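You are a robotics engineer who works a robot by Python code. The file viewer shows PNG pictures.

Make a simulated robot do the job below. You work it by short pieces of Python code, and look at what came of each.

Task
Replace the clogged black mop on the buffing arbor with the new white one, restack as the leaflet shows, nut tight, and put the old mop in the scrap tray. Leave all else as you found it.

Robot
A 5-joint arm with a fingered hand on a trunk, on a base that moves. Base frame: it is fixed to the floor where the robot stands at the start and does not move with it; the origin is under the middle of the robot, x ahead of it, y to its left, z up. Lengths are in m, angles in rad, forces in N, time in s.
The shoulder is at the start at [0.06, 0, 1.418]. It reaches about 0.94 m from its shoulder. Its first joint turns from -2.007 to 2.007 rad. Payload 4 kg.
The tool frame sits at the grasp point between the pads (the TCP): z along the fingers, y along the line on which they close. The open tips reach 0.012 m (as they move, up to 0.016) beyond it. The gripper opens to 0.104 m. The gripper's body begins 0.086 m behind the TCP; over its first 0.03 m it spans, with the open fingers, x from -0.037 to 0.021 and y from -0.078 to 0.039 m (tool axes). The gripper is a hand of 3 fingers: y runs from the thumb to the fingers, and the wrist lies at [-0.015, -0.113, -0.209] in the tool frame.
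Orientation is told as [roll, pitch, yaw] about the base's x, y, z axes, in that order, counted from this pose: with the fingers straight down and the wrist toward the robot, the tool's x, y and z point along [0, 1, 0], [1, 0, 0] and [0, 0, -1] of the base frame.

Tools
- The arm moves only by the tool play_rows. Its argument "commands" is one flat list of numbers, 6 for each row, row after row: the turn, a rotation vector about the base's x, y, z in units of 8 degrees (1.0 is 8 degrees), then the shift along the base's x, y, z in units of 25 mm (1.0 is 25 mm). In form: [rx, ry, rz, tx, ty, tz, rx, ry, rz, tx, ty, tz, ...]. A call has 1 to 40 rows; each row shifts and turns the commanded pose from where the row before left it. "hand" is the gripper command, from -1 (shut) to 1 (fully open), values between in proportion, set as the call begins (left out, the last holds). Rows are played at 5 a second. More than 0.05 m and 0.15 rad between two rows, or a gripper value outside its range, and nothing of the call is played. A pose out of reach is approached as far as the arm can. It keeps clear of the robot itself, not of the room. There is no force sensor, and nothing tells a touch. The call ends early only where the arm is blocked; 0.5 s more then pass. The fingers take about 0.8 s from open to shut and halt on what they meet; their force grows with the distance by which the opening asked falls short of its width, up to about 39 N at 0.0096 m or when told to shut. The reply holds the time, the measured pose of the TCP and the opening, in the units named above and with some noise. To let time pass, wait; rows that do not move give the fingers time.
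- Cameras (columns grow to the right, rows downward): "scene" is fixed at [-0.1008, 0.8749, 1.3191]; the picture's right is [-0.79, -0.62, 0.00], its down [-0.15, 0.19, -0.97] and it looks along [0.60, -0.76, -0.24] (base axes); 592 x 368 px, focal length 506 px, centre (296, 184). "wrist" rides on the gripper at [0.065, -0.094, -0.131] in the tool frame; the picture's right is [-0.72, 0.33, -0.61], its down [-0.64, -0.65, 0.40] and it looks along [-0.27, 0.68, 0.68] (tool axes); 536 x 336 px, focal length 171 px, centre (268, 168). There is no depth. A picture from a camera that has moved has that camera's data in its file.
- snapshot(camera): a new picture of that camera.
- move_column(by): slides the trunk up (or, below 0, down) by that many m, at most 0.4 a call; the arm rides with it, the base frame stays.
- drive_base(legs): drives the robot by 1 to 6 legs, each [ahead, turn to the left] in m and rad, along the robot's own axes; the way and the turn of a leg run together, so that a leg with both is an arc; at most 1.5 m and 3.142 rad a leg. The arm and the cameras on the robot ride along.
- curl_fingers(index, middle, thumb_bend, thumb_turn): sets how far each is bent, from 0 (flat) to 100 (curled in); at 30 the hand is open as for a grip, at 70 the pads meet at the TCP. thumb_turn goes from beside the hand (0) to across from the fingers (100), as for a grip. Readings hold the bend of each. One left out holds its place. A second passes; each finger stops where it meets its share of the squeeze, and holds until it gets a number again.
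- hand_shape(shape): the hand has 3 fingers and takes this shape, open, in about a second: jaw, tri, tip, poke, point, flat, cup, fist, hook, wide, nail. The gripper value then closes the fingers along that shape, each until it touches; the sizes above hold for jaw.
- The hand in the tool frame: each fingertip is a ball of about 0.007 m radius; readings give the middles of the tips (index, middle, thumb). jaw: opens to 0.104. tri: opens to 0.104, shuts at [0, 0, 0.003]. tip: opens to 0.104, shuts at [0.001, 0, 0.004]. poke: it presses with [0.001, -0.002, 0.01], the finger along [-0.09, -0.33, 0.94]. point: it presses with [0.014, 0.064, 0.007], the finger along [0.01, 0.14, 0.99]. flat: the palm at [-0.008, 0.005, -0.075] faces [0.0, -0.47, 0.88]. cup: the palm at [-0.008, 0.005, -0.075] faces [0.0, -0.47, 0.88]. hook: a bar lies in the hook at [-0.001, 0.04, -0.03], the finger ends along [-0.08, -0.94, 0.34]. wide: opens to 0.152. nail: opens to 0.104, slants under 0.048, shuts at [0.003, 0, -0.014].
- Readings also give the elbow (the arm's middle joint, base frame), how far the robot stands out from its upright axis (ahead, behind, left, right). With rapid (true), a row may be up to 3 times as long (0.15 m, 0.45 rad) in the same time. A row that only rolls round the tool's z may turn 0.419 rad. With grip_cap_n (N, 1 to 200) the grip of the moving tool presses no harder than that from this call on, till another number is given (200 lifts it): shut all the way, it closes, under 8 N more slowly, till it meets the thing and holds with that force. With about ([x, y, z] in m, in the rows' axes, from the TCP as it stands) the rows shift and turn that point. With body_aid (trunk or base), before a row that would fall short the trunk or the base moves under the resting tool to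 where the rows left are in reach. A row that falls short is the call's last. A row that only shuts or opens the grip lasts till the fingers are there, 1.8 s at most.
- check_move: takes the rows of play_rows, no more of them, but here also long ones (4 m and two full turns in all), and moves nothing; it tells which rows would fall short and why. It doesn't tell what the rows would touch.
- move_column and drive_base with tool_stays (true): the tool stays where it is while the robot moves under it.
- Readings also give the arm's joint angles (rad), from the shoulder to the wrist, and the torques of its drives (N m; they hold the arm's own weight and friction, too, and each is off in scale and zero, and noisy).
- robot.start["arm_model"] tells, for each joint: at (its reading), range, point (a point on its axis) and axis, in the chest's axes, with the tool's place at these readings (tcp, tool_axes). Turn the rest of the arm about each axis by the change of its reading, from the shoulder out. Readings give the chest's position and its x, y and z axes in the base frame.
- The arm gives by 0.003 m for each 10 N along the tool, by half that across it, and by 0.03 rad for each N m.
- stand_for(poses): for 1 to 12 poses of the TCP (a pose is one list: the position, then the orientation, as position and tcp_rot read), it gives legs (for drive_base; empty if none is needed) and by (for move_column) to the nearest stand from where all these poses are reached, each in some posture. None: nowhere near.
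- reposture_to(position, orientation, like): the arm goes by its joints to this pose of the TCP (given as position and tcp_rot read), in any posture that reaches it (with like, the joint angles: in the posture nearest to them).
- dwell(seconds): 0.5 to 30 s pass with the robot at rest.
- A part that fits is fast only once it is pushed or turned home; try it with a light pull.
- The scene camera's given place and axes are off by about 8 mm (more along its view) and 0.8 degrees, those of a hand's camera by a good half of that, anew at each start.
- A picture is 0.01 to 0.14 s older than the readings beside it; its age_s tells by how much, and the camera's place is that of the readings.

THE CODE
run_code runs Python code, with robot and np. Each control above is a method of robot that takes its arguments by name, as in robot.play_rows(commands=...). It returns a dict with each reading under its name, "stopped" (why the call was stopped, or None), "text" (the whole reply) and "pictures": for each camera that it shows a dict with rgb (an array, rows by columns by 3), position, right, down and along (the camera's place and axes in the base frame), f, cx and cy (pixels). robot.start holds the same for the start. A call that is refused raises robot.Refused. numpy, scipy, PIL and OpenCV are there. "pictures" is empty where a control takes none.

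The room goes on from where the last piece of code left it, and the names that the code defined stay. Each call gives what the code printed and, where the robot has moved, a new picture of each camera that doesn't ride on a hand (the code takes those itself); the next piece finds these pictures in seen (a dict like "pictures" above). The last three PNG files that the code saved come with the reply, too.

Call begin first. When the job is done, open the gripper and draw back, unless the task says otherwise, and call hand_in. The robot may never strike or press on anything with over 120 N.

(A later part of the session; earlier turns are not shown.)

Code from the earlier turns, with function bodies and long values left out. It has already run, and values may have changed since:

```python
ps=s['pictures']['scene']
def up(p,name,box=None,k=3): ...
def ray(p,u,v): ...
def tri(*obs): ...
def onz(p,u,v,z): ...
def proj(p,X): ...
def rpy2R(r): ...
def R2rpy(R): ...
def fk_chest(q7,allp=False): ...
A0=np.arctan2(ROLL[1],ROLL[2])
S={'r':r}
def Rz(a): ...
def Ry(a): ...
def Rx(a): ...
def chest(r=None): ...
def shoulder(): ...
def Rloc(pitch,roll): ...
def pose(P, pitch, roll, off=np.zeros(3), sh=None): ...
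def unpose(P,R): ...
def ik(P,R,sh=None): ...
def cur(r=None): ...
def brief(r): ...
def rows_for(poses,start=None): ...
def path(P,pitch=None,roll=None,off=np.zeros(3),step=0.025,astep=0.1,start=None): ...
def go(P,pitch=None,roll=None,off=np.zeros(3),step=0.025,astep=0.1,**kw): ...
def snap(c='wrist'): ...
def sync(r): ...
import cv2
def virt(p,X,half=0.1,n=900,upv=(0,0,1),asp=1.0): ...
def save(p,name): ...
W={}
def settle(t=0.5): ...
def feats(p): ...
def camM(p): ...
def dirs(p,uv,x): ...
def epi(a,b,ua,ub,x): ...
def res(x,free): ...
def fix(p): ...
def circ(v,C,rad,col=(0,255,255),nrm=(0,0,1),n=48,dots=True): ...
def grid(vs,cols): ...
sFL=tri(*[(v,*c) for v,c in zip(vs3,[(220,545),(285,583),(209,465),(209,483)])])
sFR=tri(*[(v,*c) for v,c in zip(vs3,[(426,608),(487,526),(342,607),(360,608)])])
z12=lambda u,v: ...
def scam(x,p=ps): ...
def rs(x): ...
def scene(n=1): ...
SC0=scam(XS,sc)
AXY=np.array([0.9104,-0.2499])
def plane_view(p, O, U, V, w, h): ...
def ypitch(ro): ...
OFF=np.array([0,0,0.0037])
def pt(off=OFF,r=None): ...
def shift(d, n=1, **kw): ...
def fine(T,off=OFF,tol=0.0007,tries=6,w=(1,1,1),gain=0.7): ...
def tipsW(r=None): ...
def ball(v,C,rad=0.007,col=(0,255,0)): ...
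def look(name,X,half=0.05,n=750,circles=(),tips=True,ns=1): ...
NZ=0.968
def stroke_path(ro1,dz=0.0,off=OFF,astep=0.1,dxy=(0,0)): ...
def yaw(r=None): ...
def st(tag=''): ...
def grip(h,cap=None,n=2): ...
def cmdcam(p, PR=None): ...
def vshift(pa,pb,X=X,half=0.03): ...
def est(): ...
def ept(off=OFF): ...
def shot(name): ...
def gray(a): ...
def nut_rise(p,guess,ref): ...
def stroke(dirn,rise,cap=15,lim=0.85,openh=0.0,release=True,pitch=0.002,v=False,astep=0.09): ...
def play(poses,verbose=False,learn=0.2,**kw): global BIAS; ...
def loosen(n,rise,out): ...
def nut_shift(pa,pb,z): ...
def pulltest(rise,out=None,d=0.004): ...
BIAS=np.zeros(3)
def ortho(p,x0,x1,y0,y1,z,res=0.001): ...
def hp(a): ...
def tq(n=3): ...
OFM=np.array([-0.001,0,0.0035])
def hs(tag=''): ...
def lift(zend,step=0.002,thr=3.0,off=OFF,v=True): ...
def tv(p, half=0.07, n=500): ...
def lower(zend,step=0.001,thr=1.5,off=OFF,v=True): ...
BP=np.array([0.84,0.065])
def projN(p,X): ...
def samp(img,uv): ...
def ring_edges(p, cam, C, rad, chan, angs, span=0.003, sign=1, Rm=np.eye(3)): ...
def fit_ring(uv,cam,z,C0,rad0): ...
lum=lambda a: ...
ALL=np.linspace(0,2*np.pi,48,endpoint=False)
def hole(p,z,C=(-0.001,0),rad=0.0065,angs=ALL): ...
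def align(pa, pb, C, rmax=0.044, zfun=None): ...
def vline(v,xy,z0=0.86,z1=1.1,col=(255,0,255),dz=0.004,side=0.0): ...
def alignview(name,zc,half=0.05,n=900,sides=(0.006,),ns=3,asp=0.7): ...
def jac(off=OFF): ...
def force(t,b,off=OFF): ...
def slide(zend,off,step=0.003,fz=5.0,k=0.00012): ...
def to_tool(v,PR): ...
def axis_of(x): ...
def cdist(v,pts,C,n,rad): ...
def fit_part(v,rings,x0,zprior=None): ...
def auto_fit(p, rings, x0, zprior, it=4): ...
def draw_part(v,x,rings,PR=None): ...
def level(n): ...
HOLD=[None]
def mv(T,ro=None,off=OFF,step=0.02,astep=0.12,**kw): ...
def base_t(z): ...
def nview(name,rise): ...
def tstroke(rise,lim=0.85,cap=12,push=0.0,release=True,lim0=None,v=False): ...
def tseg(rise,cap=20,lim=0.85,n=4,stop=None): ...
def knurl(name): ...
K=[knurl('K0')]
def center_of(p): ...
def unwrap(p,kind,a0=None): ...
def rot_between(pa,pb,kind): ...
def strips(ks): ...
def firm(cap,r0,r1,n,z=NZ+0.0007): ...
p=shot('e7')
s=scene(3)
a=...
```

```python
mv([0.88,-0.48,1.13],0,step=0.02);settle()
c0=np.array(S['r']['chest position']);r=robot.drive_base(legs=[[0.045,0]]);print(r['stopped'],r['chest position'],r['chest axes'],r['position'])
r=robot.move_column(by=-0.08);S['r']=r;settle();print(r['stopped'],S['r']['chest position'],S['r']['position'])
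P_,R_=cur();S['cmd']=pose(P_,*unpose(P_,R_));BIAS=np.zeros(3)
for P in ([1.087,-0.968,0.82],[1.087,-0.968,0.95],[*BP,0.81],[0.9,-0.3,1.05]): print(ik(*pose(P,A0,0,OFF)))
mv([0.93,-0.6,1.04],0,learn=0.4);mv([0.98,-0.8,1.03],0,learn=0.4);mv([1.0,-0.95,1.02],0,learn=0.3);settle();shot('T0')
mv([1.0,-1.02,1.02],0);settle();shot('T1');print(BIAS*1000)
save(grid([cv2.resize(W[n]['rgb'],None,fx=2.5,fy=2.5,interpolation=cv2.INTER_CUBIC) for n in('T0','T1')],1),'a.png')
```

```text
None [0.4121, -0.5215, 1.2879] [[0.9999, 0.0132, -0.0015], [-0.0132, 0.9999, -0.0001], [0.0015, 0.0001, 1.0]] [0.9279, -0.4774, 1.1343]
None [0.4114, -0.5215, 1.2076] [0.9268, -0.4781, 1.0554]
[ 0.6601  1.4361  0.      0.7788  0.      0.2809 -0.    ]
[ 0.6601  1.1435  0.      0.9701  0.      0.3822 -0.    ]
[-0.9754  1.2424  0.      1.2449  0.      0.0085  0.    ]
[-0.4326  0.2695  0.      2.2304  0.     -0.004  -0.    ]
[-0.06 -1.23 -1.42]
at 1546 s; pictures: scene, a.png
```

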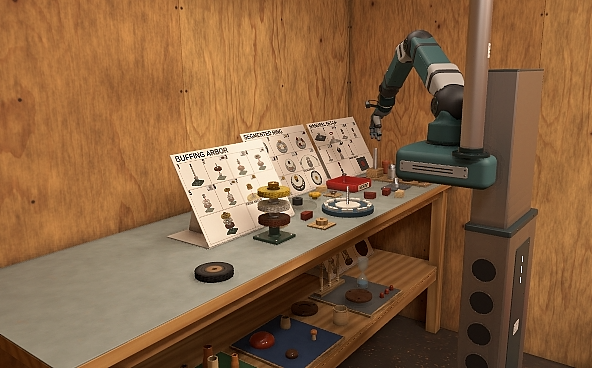

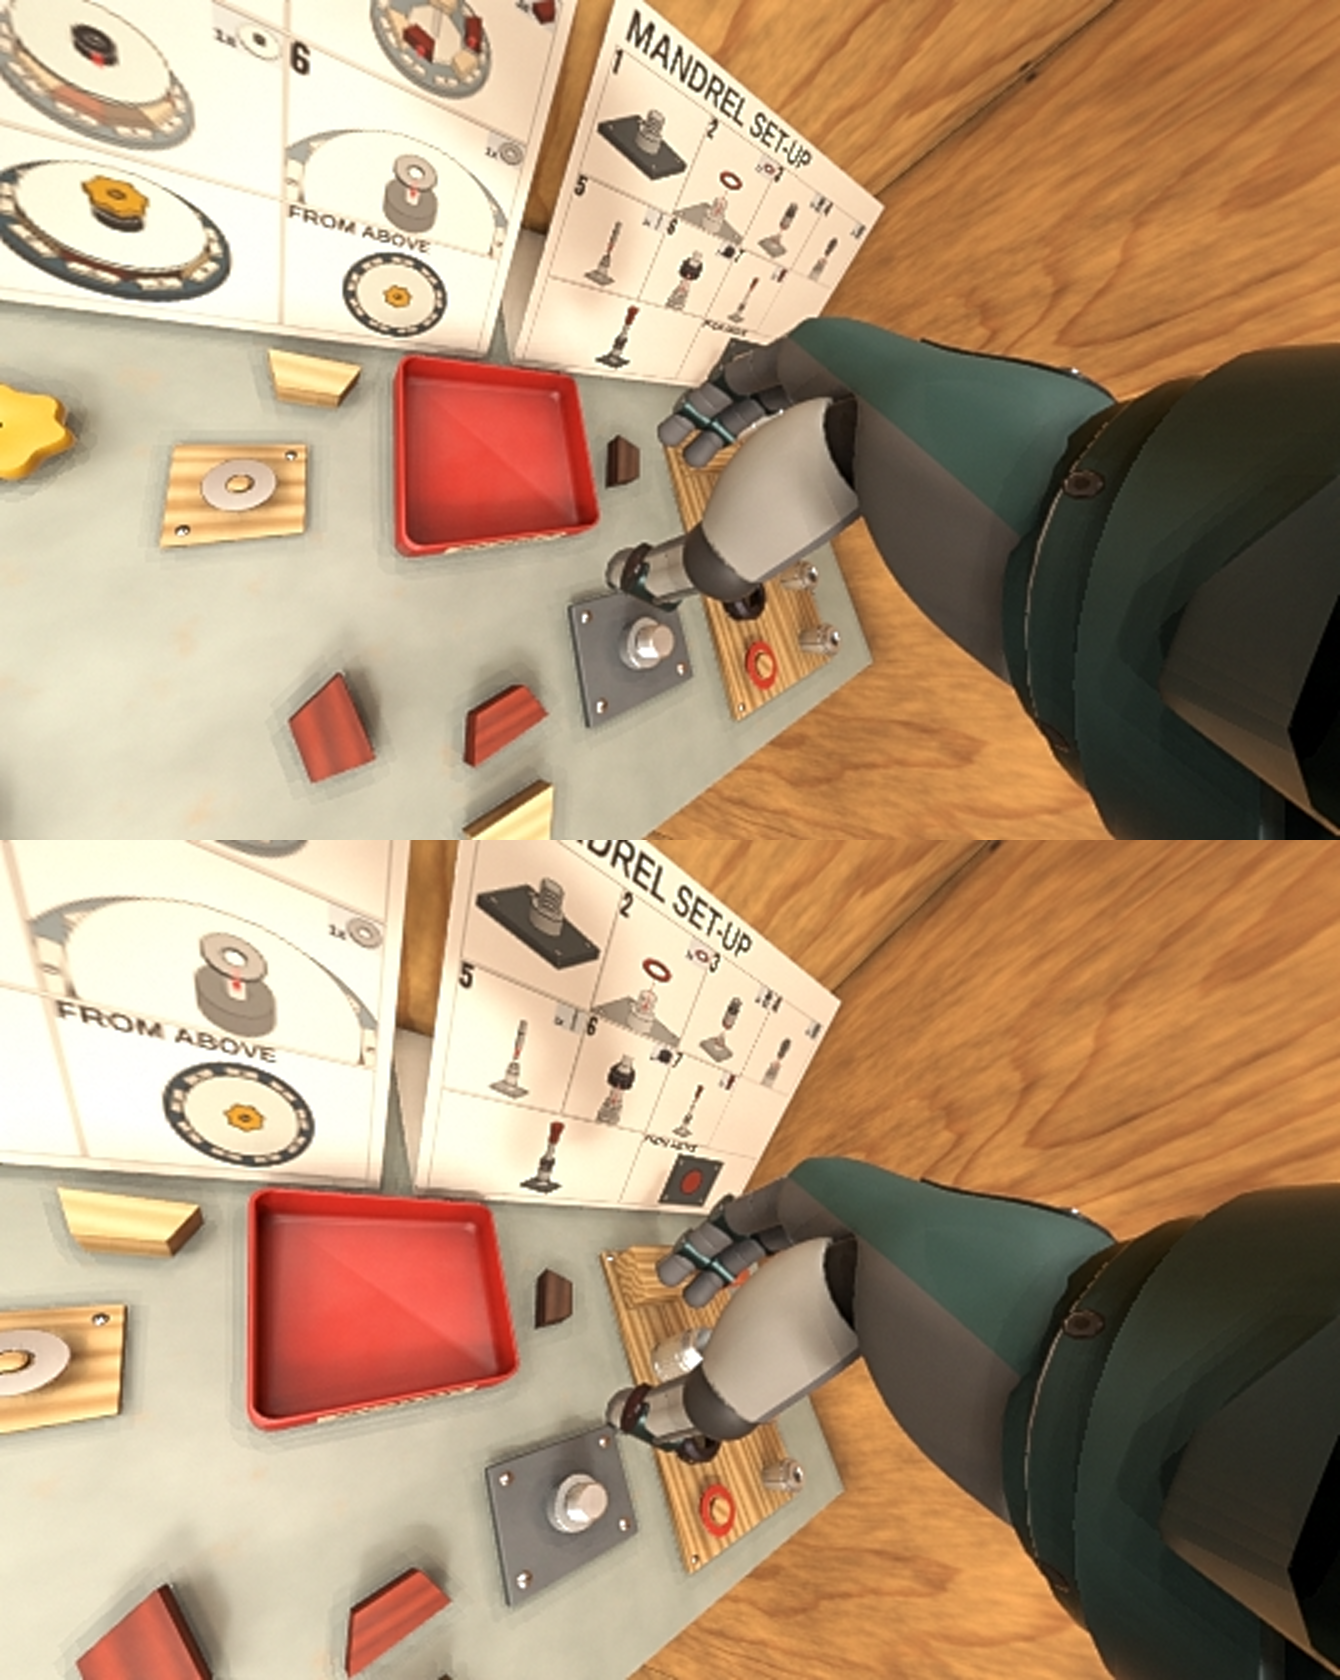

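```python
T0,T1=W['T0'],W['T1']
for a,b in [((401,357),(253,1192)),((573,374),(490,1205)),((597,523),(517,1370)),((403,543),(257,1418))]:
    print(tri((T0,a[0]/2.5,a[1]/2.5),(T1,b[0]/2.5,(b[1]-840)/2.5)))
print('leaflet',onz(T1,380/2.5,(1187-840)/2.5,0.803),onz(T1,415/2.5,(1194-840)/2.5,0.803))
ims=[]
for n in ('T0','T1'):
    im=ortho(W[n],0.96,1.22,-1.10,-0.84,0.833,0.000325)[:800,:800].copy()
    for x_ in np.arange(0.96,1.221,0.02):
        for y_ in np.arange(-1.10,-0.839,0.02): cv2.circle(im,(int((-0.84-y_)/0.000325),int((1.22-x_)/0.000325)),2,(0,255,255),-1)
    ims.append(im)
save(np.hstack(ims),'a.png')
```

```text
(array([ 1.1702, -0.8832,  0.8246]), [0.0009396424411028697, 0.0009396424411030721])
(array([ 1.1837, -1.0364,  0.8168]), [0.0023690378009977417, 0.0023690378009978046])
(array([ 1.0298, -1.0353,  0.8231]), [0.0005652827186325863, 0.0005652827186330741])
(array([ 1.0289, -0.8883,  0.814 ]), [0.0012244462214979837, 0.001224446221497869])
leaflet [ 1.1965 -0.9557  0.803 ] [ 1.1932 -0.9803  0.803 ]
at 1546 s; pictures: a.png
```

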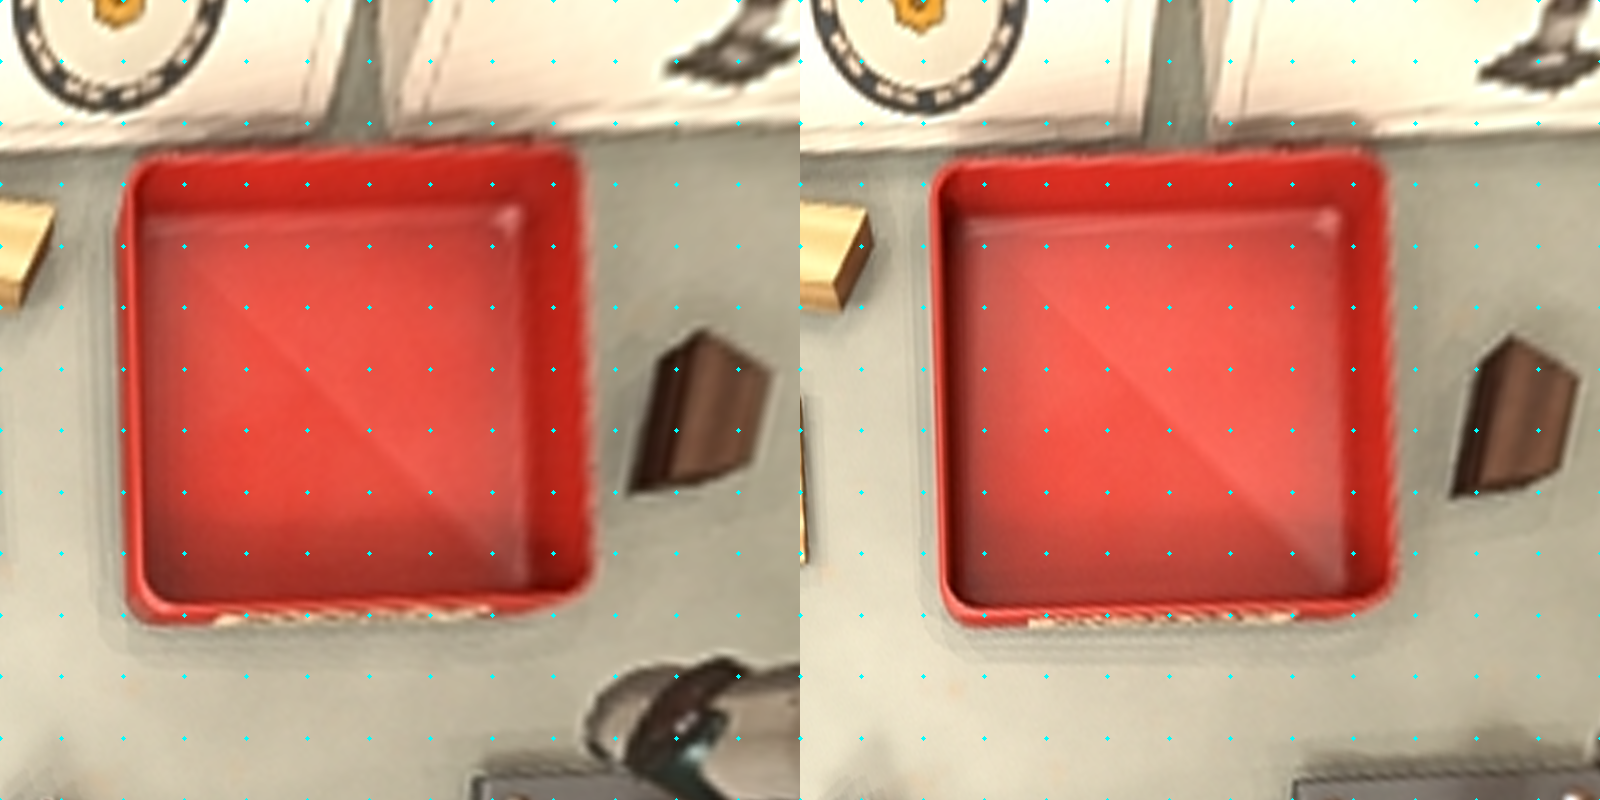

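```python
TR=np.array([1.098,-0.958])
mv([0.96,-0.75,1.04],0,step=0.03);mv([0.92,-0.5,1.05],0,step=0.03);S['r']=robot.hand_shape(shape='wide');grip(0.58,12,2)
mv([0.88,-0.2,1.05],0,OFM,step=0.03);mv([*BP,1.03],0,OFM,step=0.03);mv([*BP,0.88],0,OFM,step=0.025);mv([*BP,0.865],0,OFM,step=0.01);mv([*BP,0.85],0,OFM,step=0.01);settle()
CBP=[([*BP,0.817],0.05),([*BP,0.817],0.0065)]
o=look('b8',[*BP,0.817],0.07,700,circles=CBP);save(grid(o,2),'a.png');print(BIAS*1000)
p=W['b8'];C_=np.array([*BP,0.8155])
for it in range(3):
    x_,e_=fit_ring(ring_edges(p,p,C_,0.0065,lum,ALL,0.004),p,0.8155,C_,0.0065);C_[:2]=x_[:2]
print(x_,e_)
```

```text
[ 0.949  -1.3085 -0.3   ]
[0.8377 0.0618 0.0064] 0.00013761985115080477
at 1563 s; pictures: scene, a.png
```

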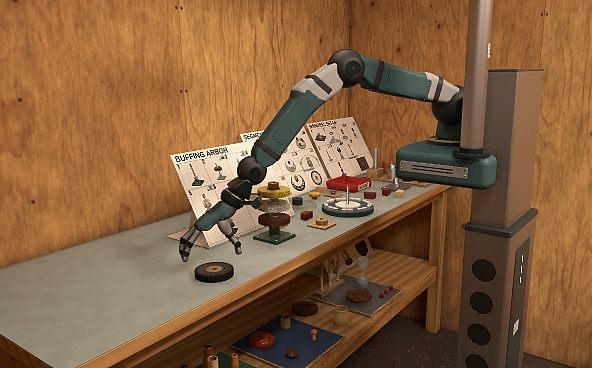

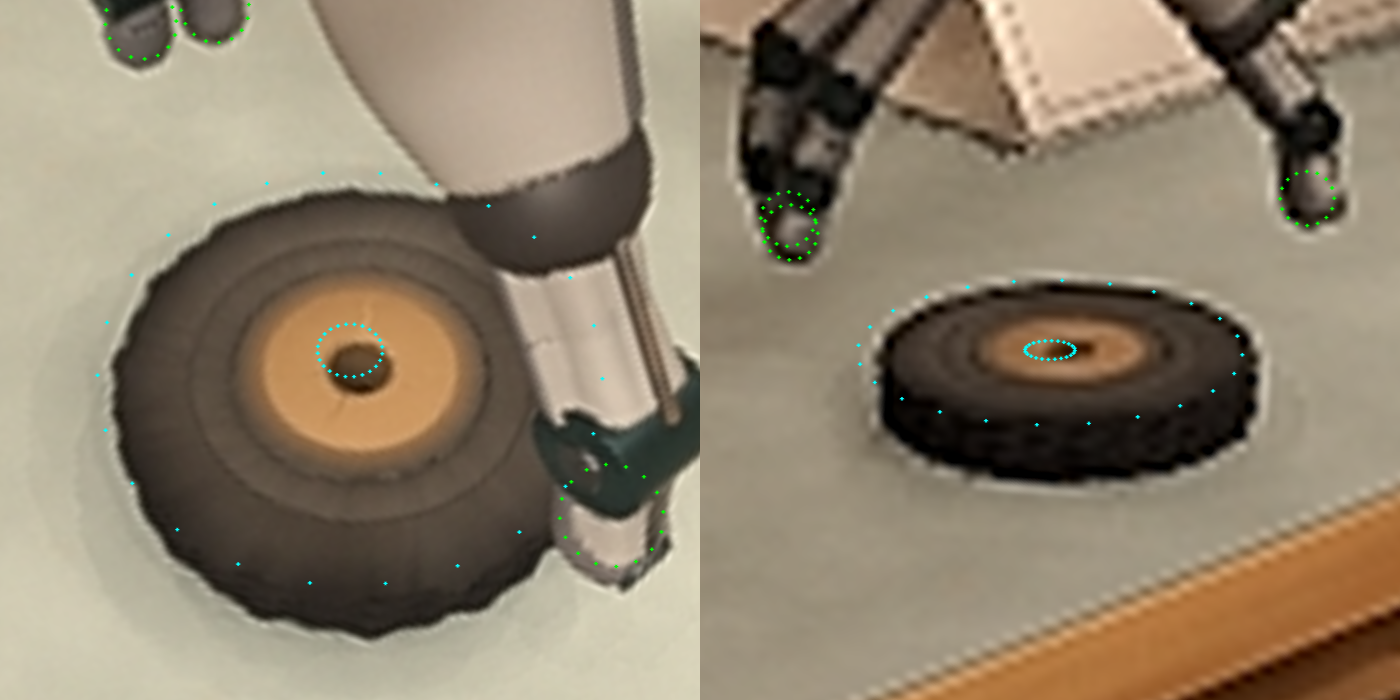

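```python
BP2=C_[:2].copy();CBP=[([*BP2,0.817],0.05),([*BP2,0.817],0.0065)]
mv([*BP2,0.825],0,OFM,step=0.008);mv([*BP2,0.8092],0,OFM,step=0.004);settle();hs('open');shot('b9');h_=hole(W['b9'],-0.002);print(h_)
assert np.hypot(h_[0][0]+1,h_[0][1])<3.5 and h_[1]<0.5
grip(0.42,13,2);grip(-1,13,4);hs('grip');settle();shot('b10')
mv([*BP2,0.83],0,OFM,step=0.004);settle();shot('b11');hs('up')
mv([*BP2,0.88],0,OFM,step=0.012);settle(1.0);o=look('b12',[*BP2,0.885],0.07,600)
for n_ in ('b10','b11','b12'): print(n_,hole(W[n_],-0.002,(-0.001,-0.002)))
save(grid(o+[tv(W['b10'],n=600),tv(W['b12'],n=600)],2),'a.png')
```

```text
open w 0.1214 tips [[5.5, 66.8, -2.6], [-10.7, 66.1, -0.1], [0.3, -67.6, -3.4]] tq [  1.2933 -21.2333  -6.3233  -0.64     0.01  ]
(array([-0.6872, -0.132 ,  6.4132]), np.float64(0.14))
grip w 0.0946 tips [[6.2, 54.6, 3.8], [-11.3, 52.9, 3.5], [0.6, -55.5, 3.5]] tq [  1.5167 -19.0933  -4.5467   0.      -0.0533]
up w 0.0929 tips [[5.3, 55.1, 4.2], [-11.3, 52.9, 3.5], [0.6, -55.5, 3.5]] tq [  1.2267 -21.41    -6.69    -0.6433   0.0433]
b10 (array([-0.6995, -0.3379,  6.4274]), np.float64(0.15))
b11 (array([-0.9888, -0.2794,  6.3937]), np.float64(0.14))
b12 (array([-0.2164, -0.2548,  6.2588]), np.float64(0.16))
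at 1577 s; pictures: scene, a.png
```

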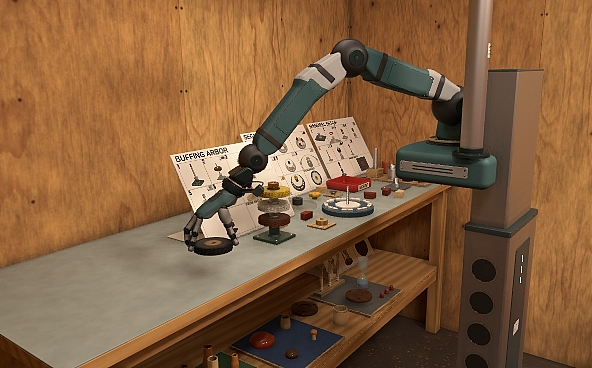

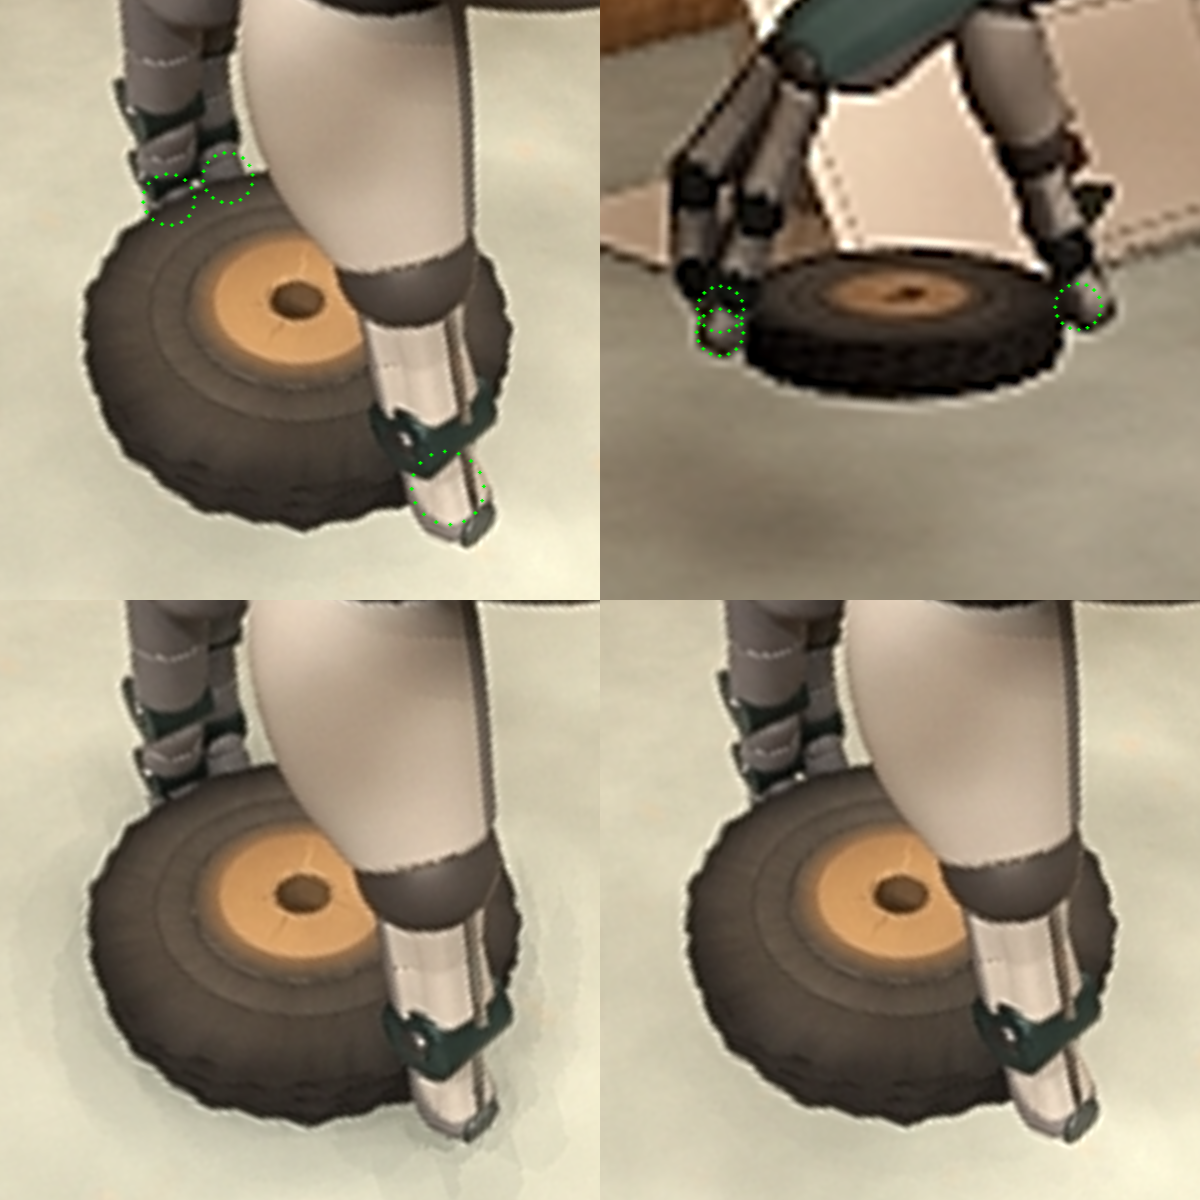

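```python
mv([*BP2,1.035],0,OFM,step=0.018);mv([0.88,-0.25,1.035],0,OFM,step=0.02);mv([0.92,-0.5,1.02],0,OFM,step=0.02);hs('mid')
mv([1.02,-0.8,0.98],0,OFM,step=0.02);mv([*TR,0.93],0,OFM,step=0.018);mv([*TR,0.88],0,OFM,step=0.012);mv([*TR,0.855],0,OFM,step=0.008);settle();hs('above')
o=look('b13',[*TR,0.835],0.11,800)
for v in o:
    for s_ in np.linspace(-1,1,15):
        for d_ in ((s_,1),(s_,-1),(1,s_),(-1,s_)):
            q=proj(v,np.array([*(TR+(Rz(0.025)@[*d_,0])[:2]*0.075),0.829]));cv2.circle(v['rgb'],(int(q[0]),int(q[1])),2,(0,255,255),-1)
save(grid(o,2),'a.png');print(BIAS*1000,tipsW())
```

```text
mid w 0.0933 tips [[6.4, 54.7, 4.6], [-11.3, 52.9, 3.5], [0.6, -55.5, 3.5]] tq [  1.46   -10.8     -5.7133  -0.7433   0.0033]
above w 0.0941 tips [[6.4, 54.7, 4.6], [-10.7, 53.3, 4.0], [0.6, -55.5, 3.5]] tq [  1.3    -23.3     -7.9533  -0.6833   0.05  ]
[ 0.9911 -0.5749 -0.52  ] [array([ 1.1465, -0.9855,  0.8529]), array([ 1.1353, -0.9986,  0.8534]), array([ 1.0539, -0.9255,  0.8541])]
at 1598 s; pictures: scene, a.png
```

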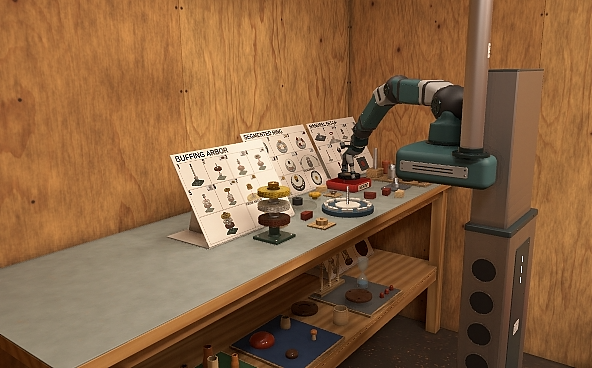

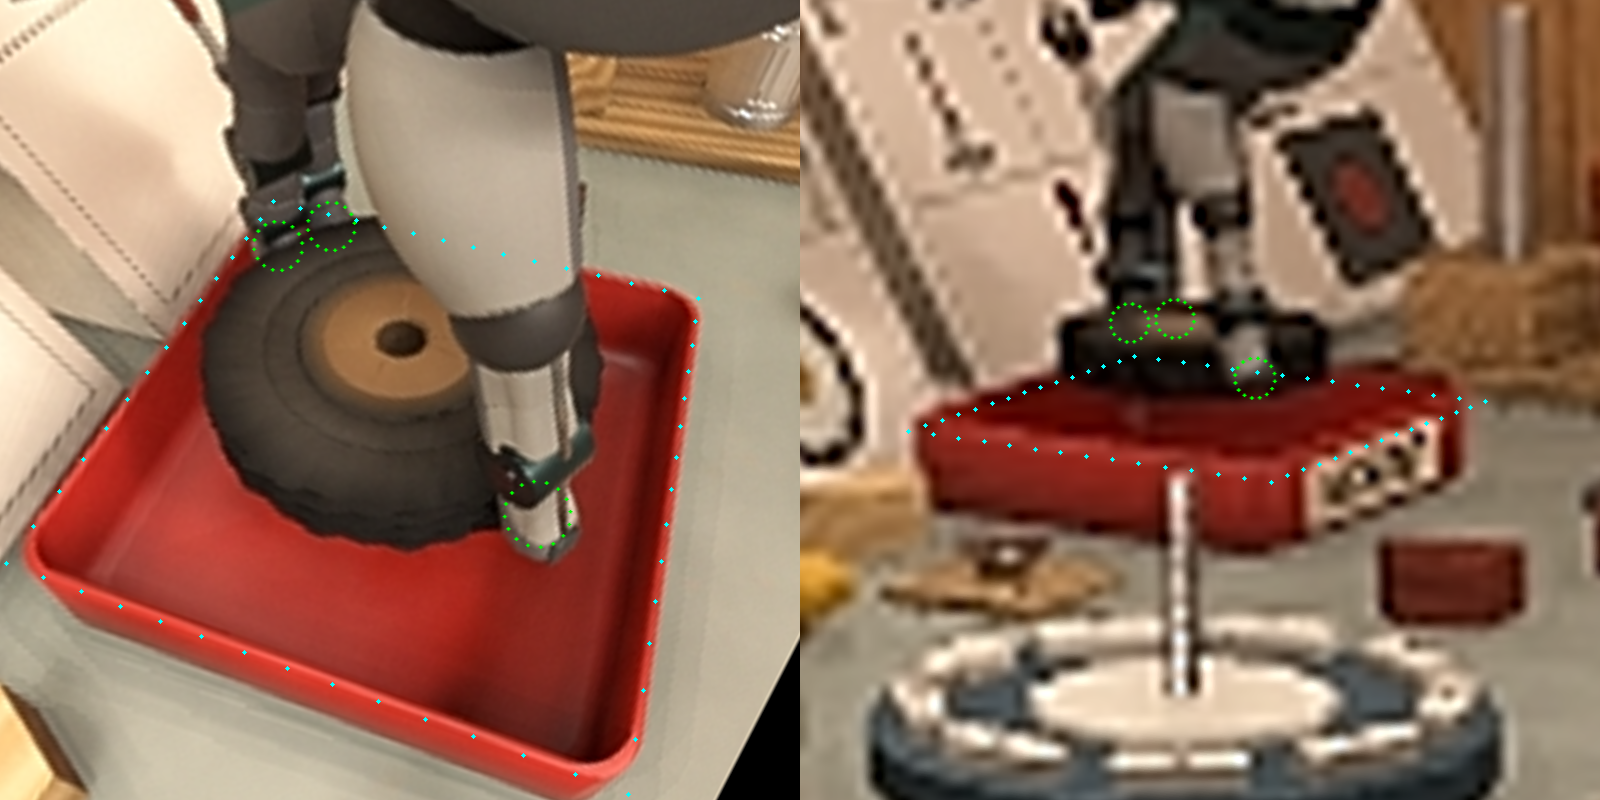

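```python
mv([*TR,0.826],0,OFM,step=0.005,learn=0);z,hit=lower(0.808,0.0012,thr=1.0,off=OFM);print(z,hit);assert hit
grip(0.52,None,3);hs('open');settle();o=look('b14',[*TR,0.82],0.11,700,tips=False)
mv([*TR,0.87],0,OFM,step=0.008);mv([*TR,0.94],0,OFM,step=0.02);mv([1.0,-1.0,1.02],0,step=0.02);settle()
o2=look('b15',[*TR,0.82],0.13,700,tips=False);save(grid(o+o2,2),'a.png')
```

```text
z 0.8248 read 0.8251 [  1.2033 -23.3867  -7.87    -0.71     0.0533]
   z 0.8236 read 0.8217 [  1.4033 -23.3667  -7.7867  -0.73     0.0333]
   z 0.8224 read 0.8227 [  1.24   -23.1267  -7.8867  -0.66     0.0267]
   z 0.8212 read 0.8205 [  1.3333 -23.4933  -7.92    -0.6933   0.0133]
   z 0.8200 read 0.8203 [  1.19   -23.6233  -7.8333  -0.7367   0.04  ]
   z 0.8188 read 0.8190 [  1.32   -23.8867  -7.7167  -0.7133   0.0367]
   z 0.8176 read 0.8180 [  1.2    -23.6567  -7.7533  -0.72     0.0333]
   z 0.8164 read 0.8158 [  1.2767 -23.5967  -7.87    -0.7333   0.0267]
   z 0.8152 read 0.8148 [  1.1667 -23.0833  -7.2233  -0.6433   0.0167]
   z 0.8140 read 0.8144 [  1.1133 -22.1133  -6.79    -0.55    -0.0167]
0.8140000000000002 True
open w 0.112 tips [[6.5, 60.0, 1.8], [-11.1, 64.8, 1.2], [0.0, -64.5, -0.5]] tq [  1.2733 -22.8633  -7.4967  -0.63     0.0333]
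at 1618 s; pictures: scene, a.png
```

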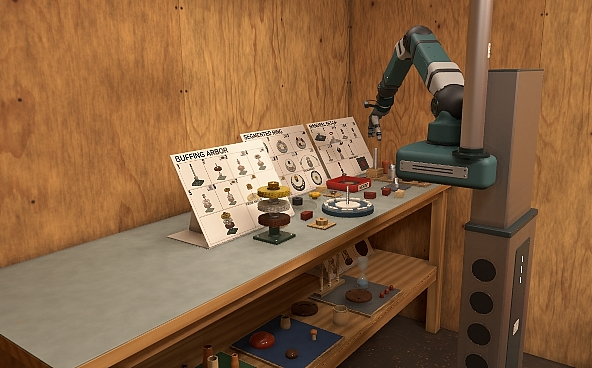

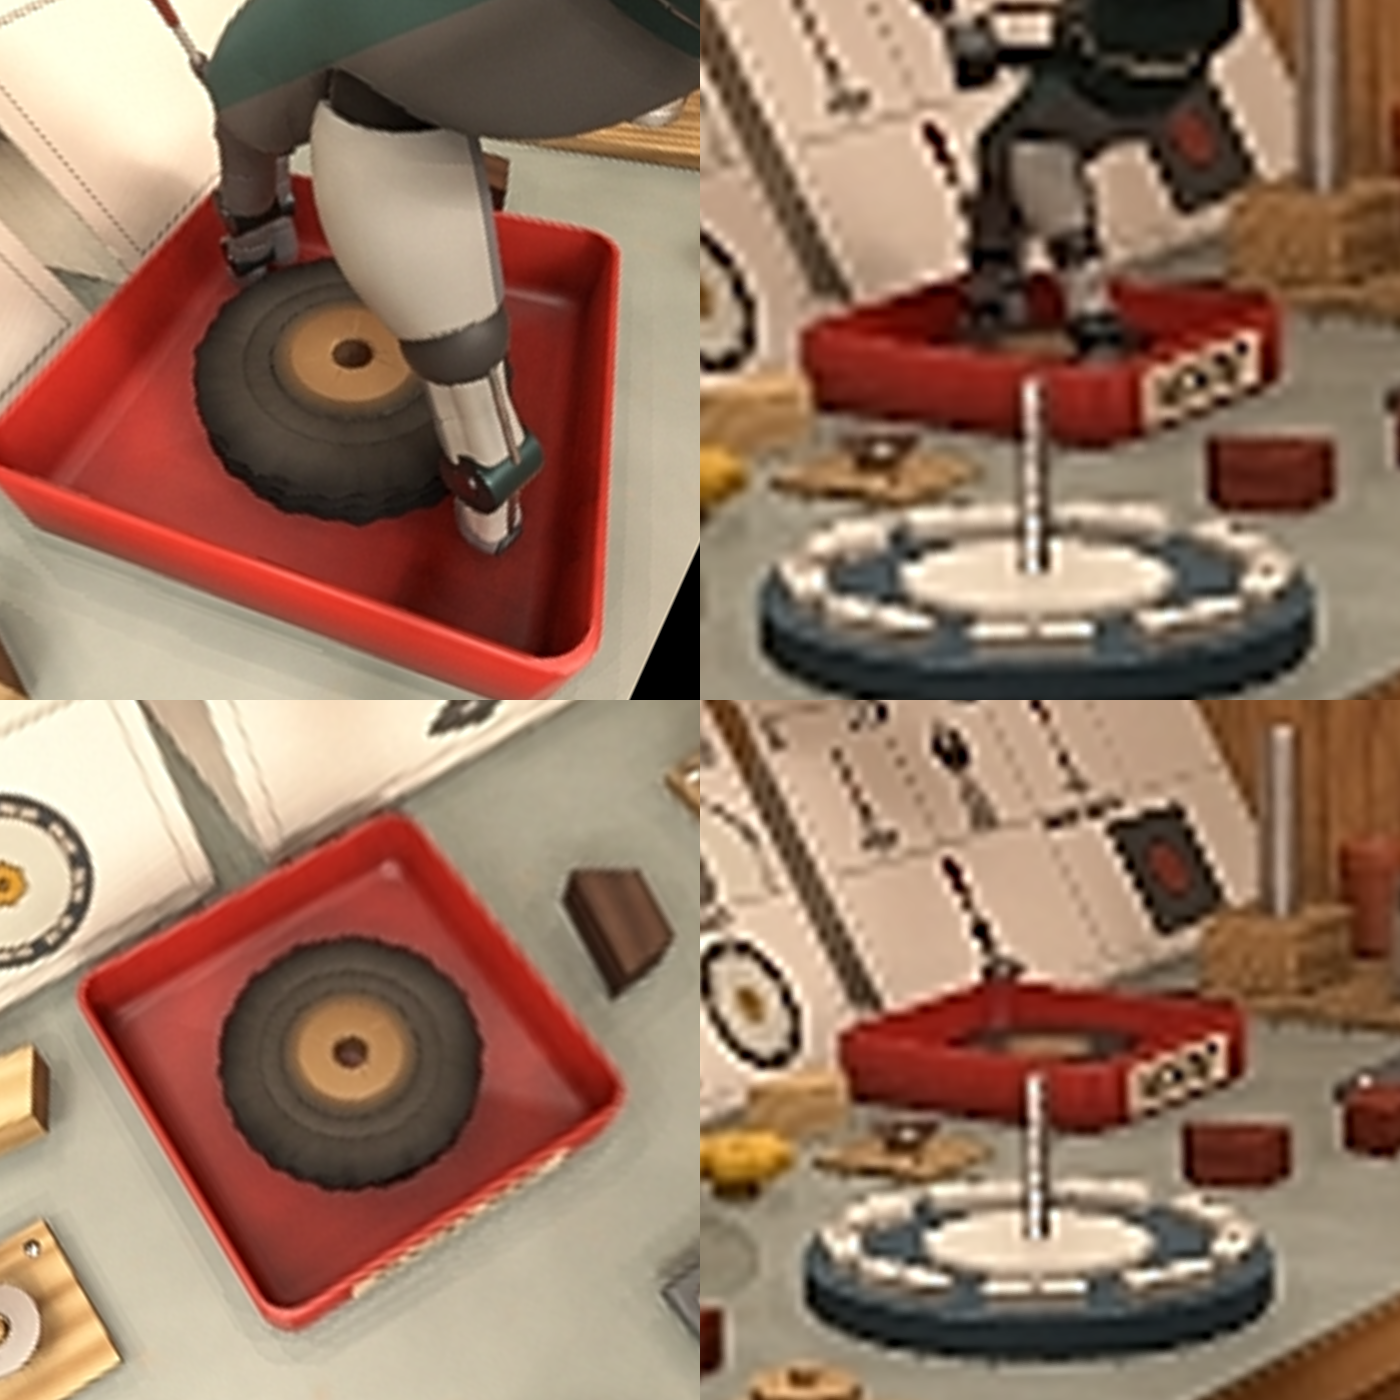

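```python
S['r']=robot.hand_shape(shape='jaw');grip(1,200,2)
mv([0.96,-0.75,1.04],0,step=0.03);mv([0.94,-0.42,1.04],0,step=0.03);mv([0.945,-0.41,0.96],0,step=0.02);settle(0.8);p=shot('K8')
print('nut since last turn',rot_between(W['K7'],p,'knurl')[0],'mop',rot_between(W['K7'],p,'mop')[0][:1])
v=virt(p,[*AXY,0.9],0.11,700)
mv([0.93,-0.45,1.05],0,step=0.02)
r=robot.move_column(by=0.2);print(r['stopped'])
r=robot.drive_base(legs=[[-0.25,0]]);S['r']=r;settle(1.0);print(S['r']['text'])
s=scene(3)
crop=lambda im:cv2.resize(im[110:300,150:460],None,fx=5,fy=5,interpolation=cv2.INTER_CUBIC)
save(np.vstack([crop(ps['rgb']),crop(s['rgb'])]),'a.png');save(v,'b.png')
```

```text
nut since last turn [(0.5, 0.94), (28.5, 0.43), (19.25, 0.38), (-9.0, 0.34)] mop [(0.75, 0.84)]
None
time: 1638.8
position: [0.6804, -0.4544, 1.2529]
tcp_rot: [-0.002, -0.001, 0.124]
grip_width: 0.0966
shape: jaw
bend: [31.0, 30.0, 33.0, 97.0]
fingertips: [[0.0054, 0.0578, 0.0027], [-0.0117, 0.0592, 0.0038], [-0.0002, -0.0602, 0.0006]]
joint angles: [-0.108, 0.23, 0.0, 2.29, 0.0, -0.026, -0.007]
joint torques: [1.1, -10.65, -0.7, -6.18, 0.09, -0.65, 0.04]
elbow: [0.3369, -0.5094, 1.7262]
trunk travel left (down, up): [-0.92, 0.07]
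robot x, y, heading: [0.1614, -0.5255, 0.009]
stands out: [0.597, 0.286, 0.326, 0.326]
chest position: [0.1616, -0.5239, 1.4064]
chest axes: [[0.9999, 0.0117, 0.0001], [-0.0117, 0.9999, -0.0001], [-0.0001, 0.0001, 1.0]]
at 1640 s; pictures: scene, a.png, b.png
```

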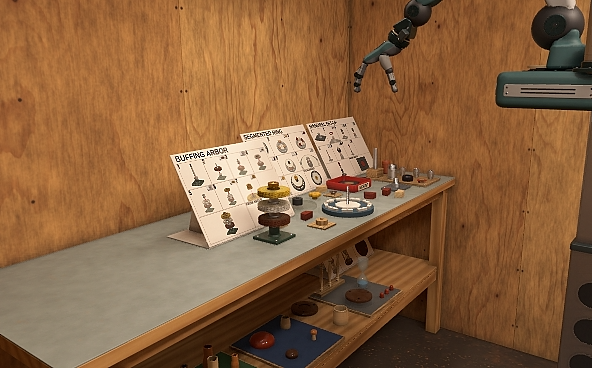

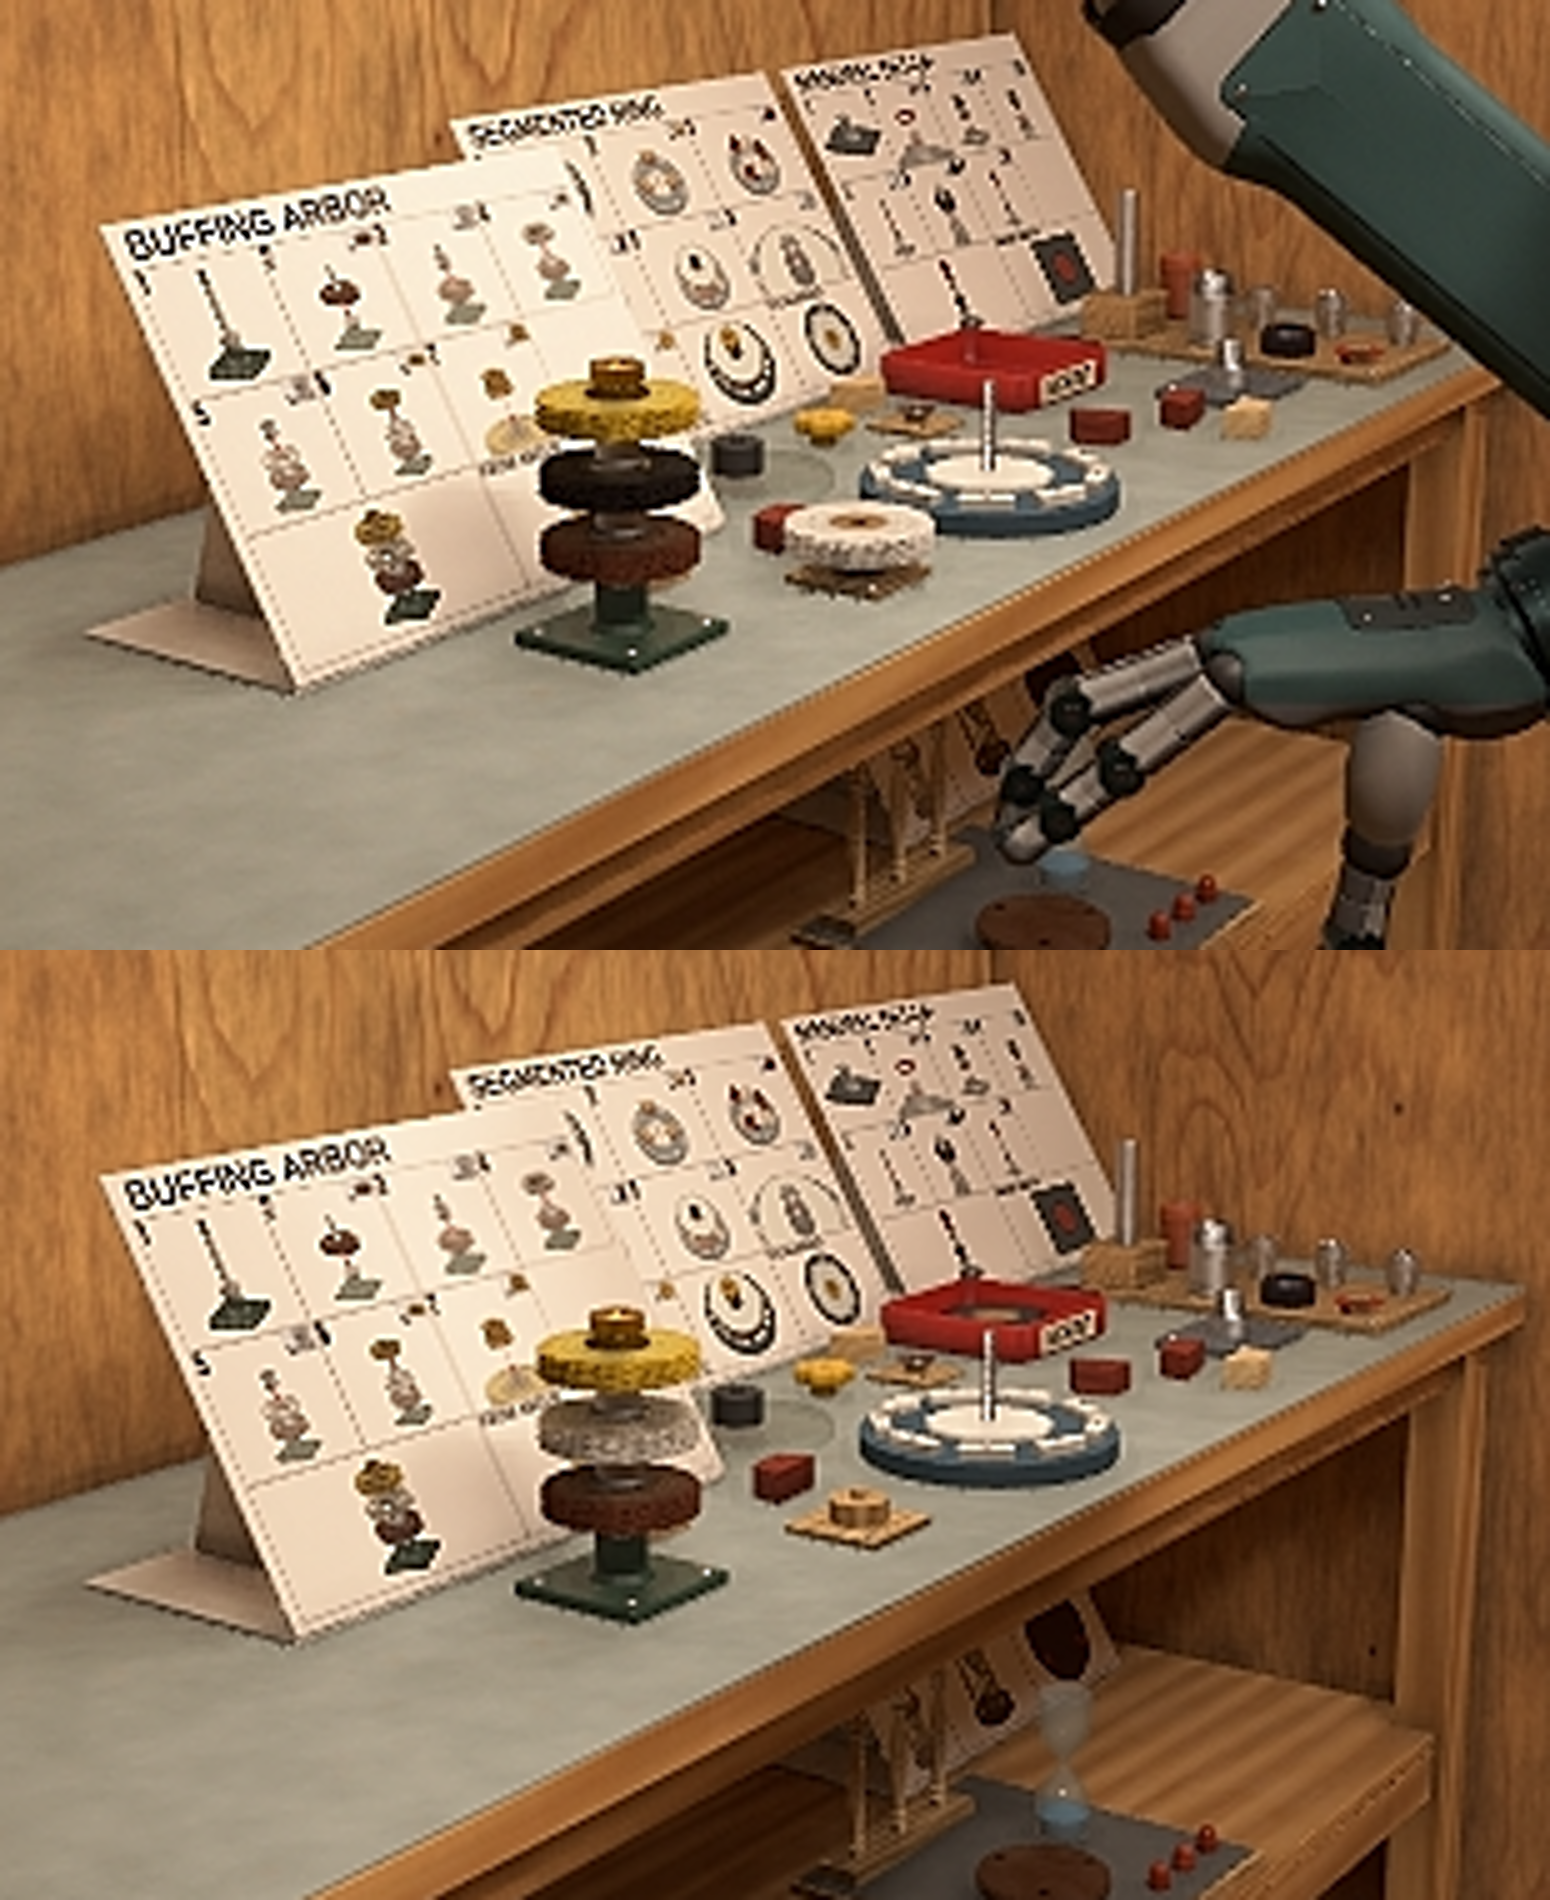

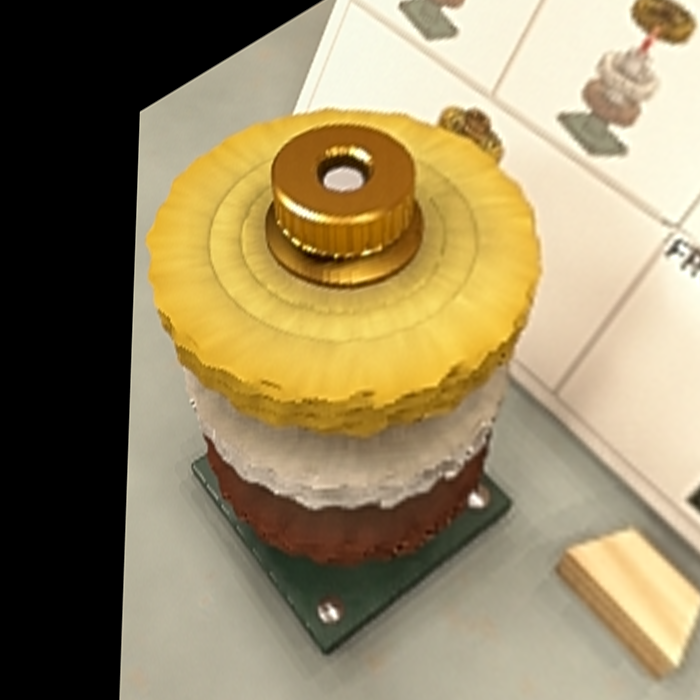

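Request:
hand_in()

```text
Handed in.
```

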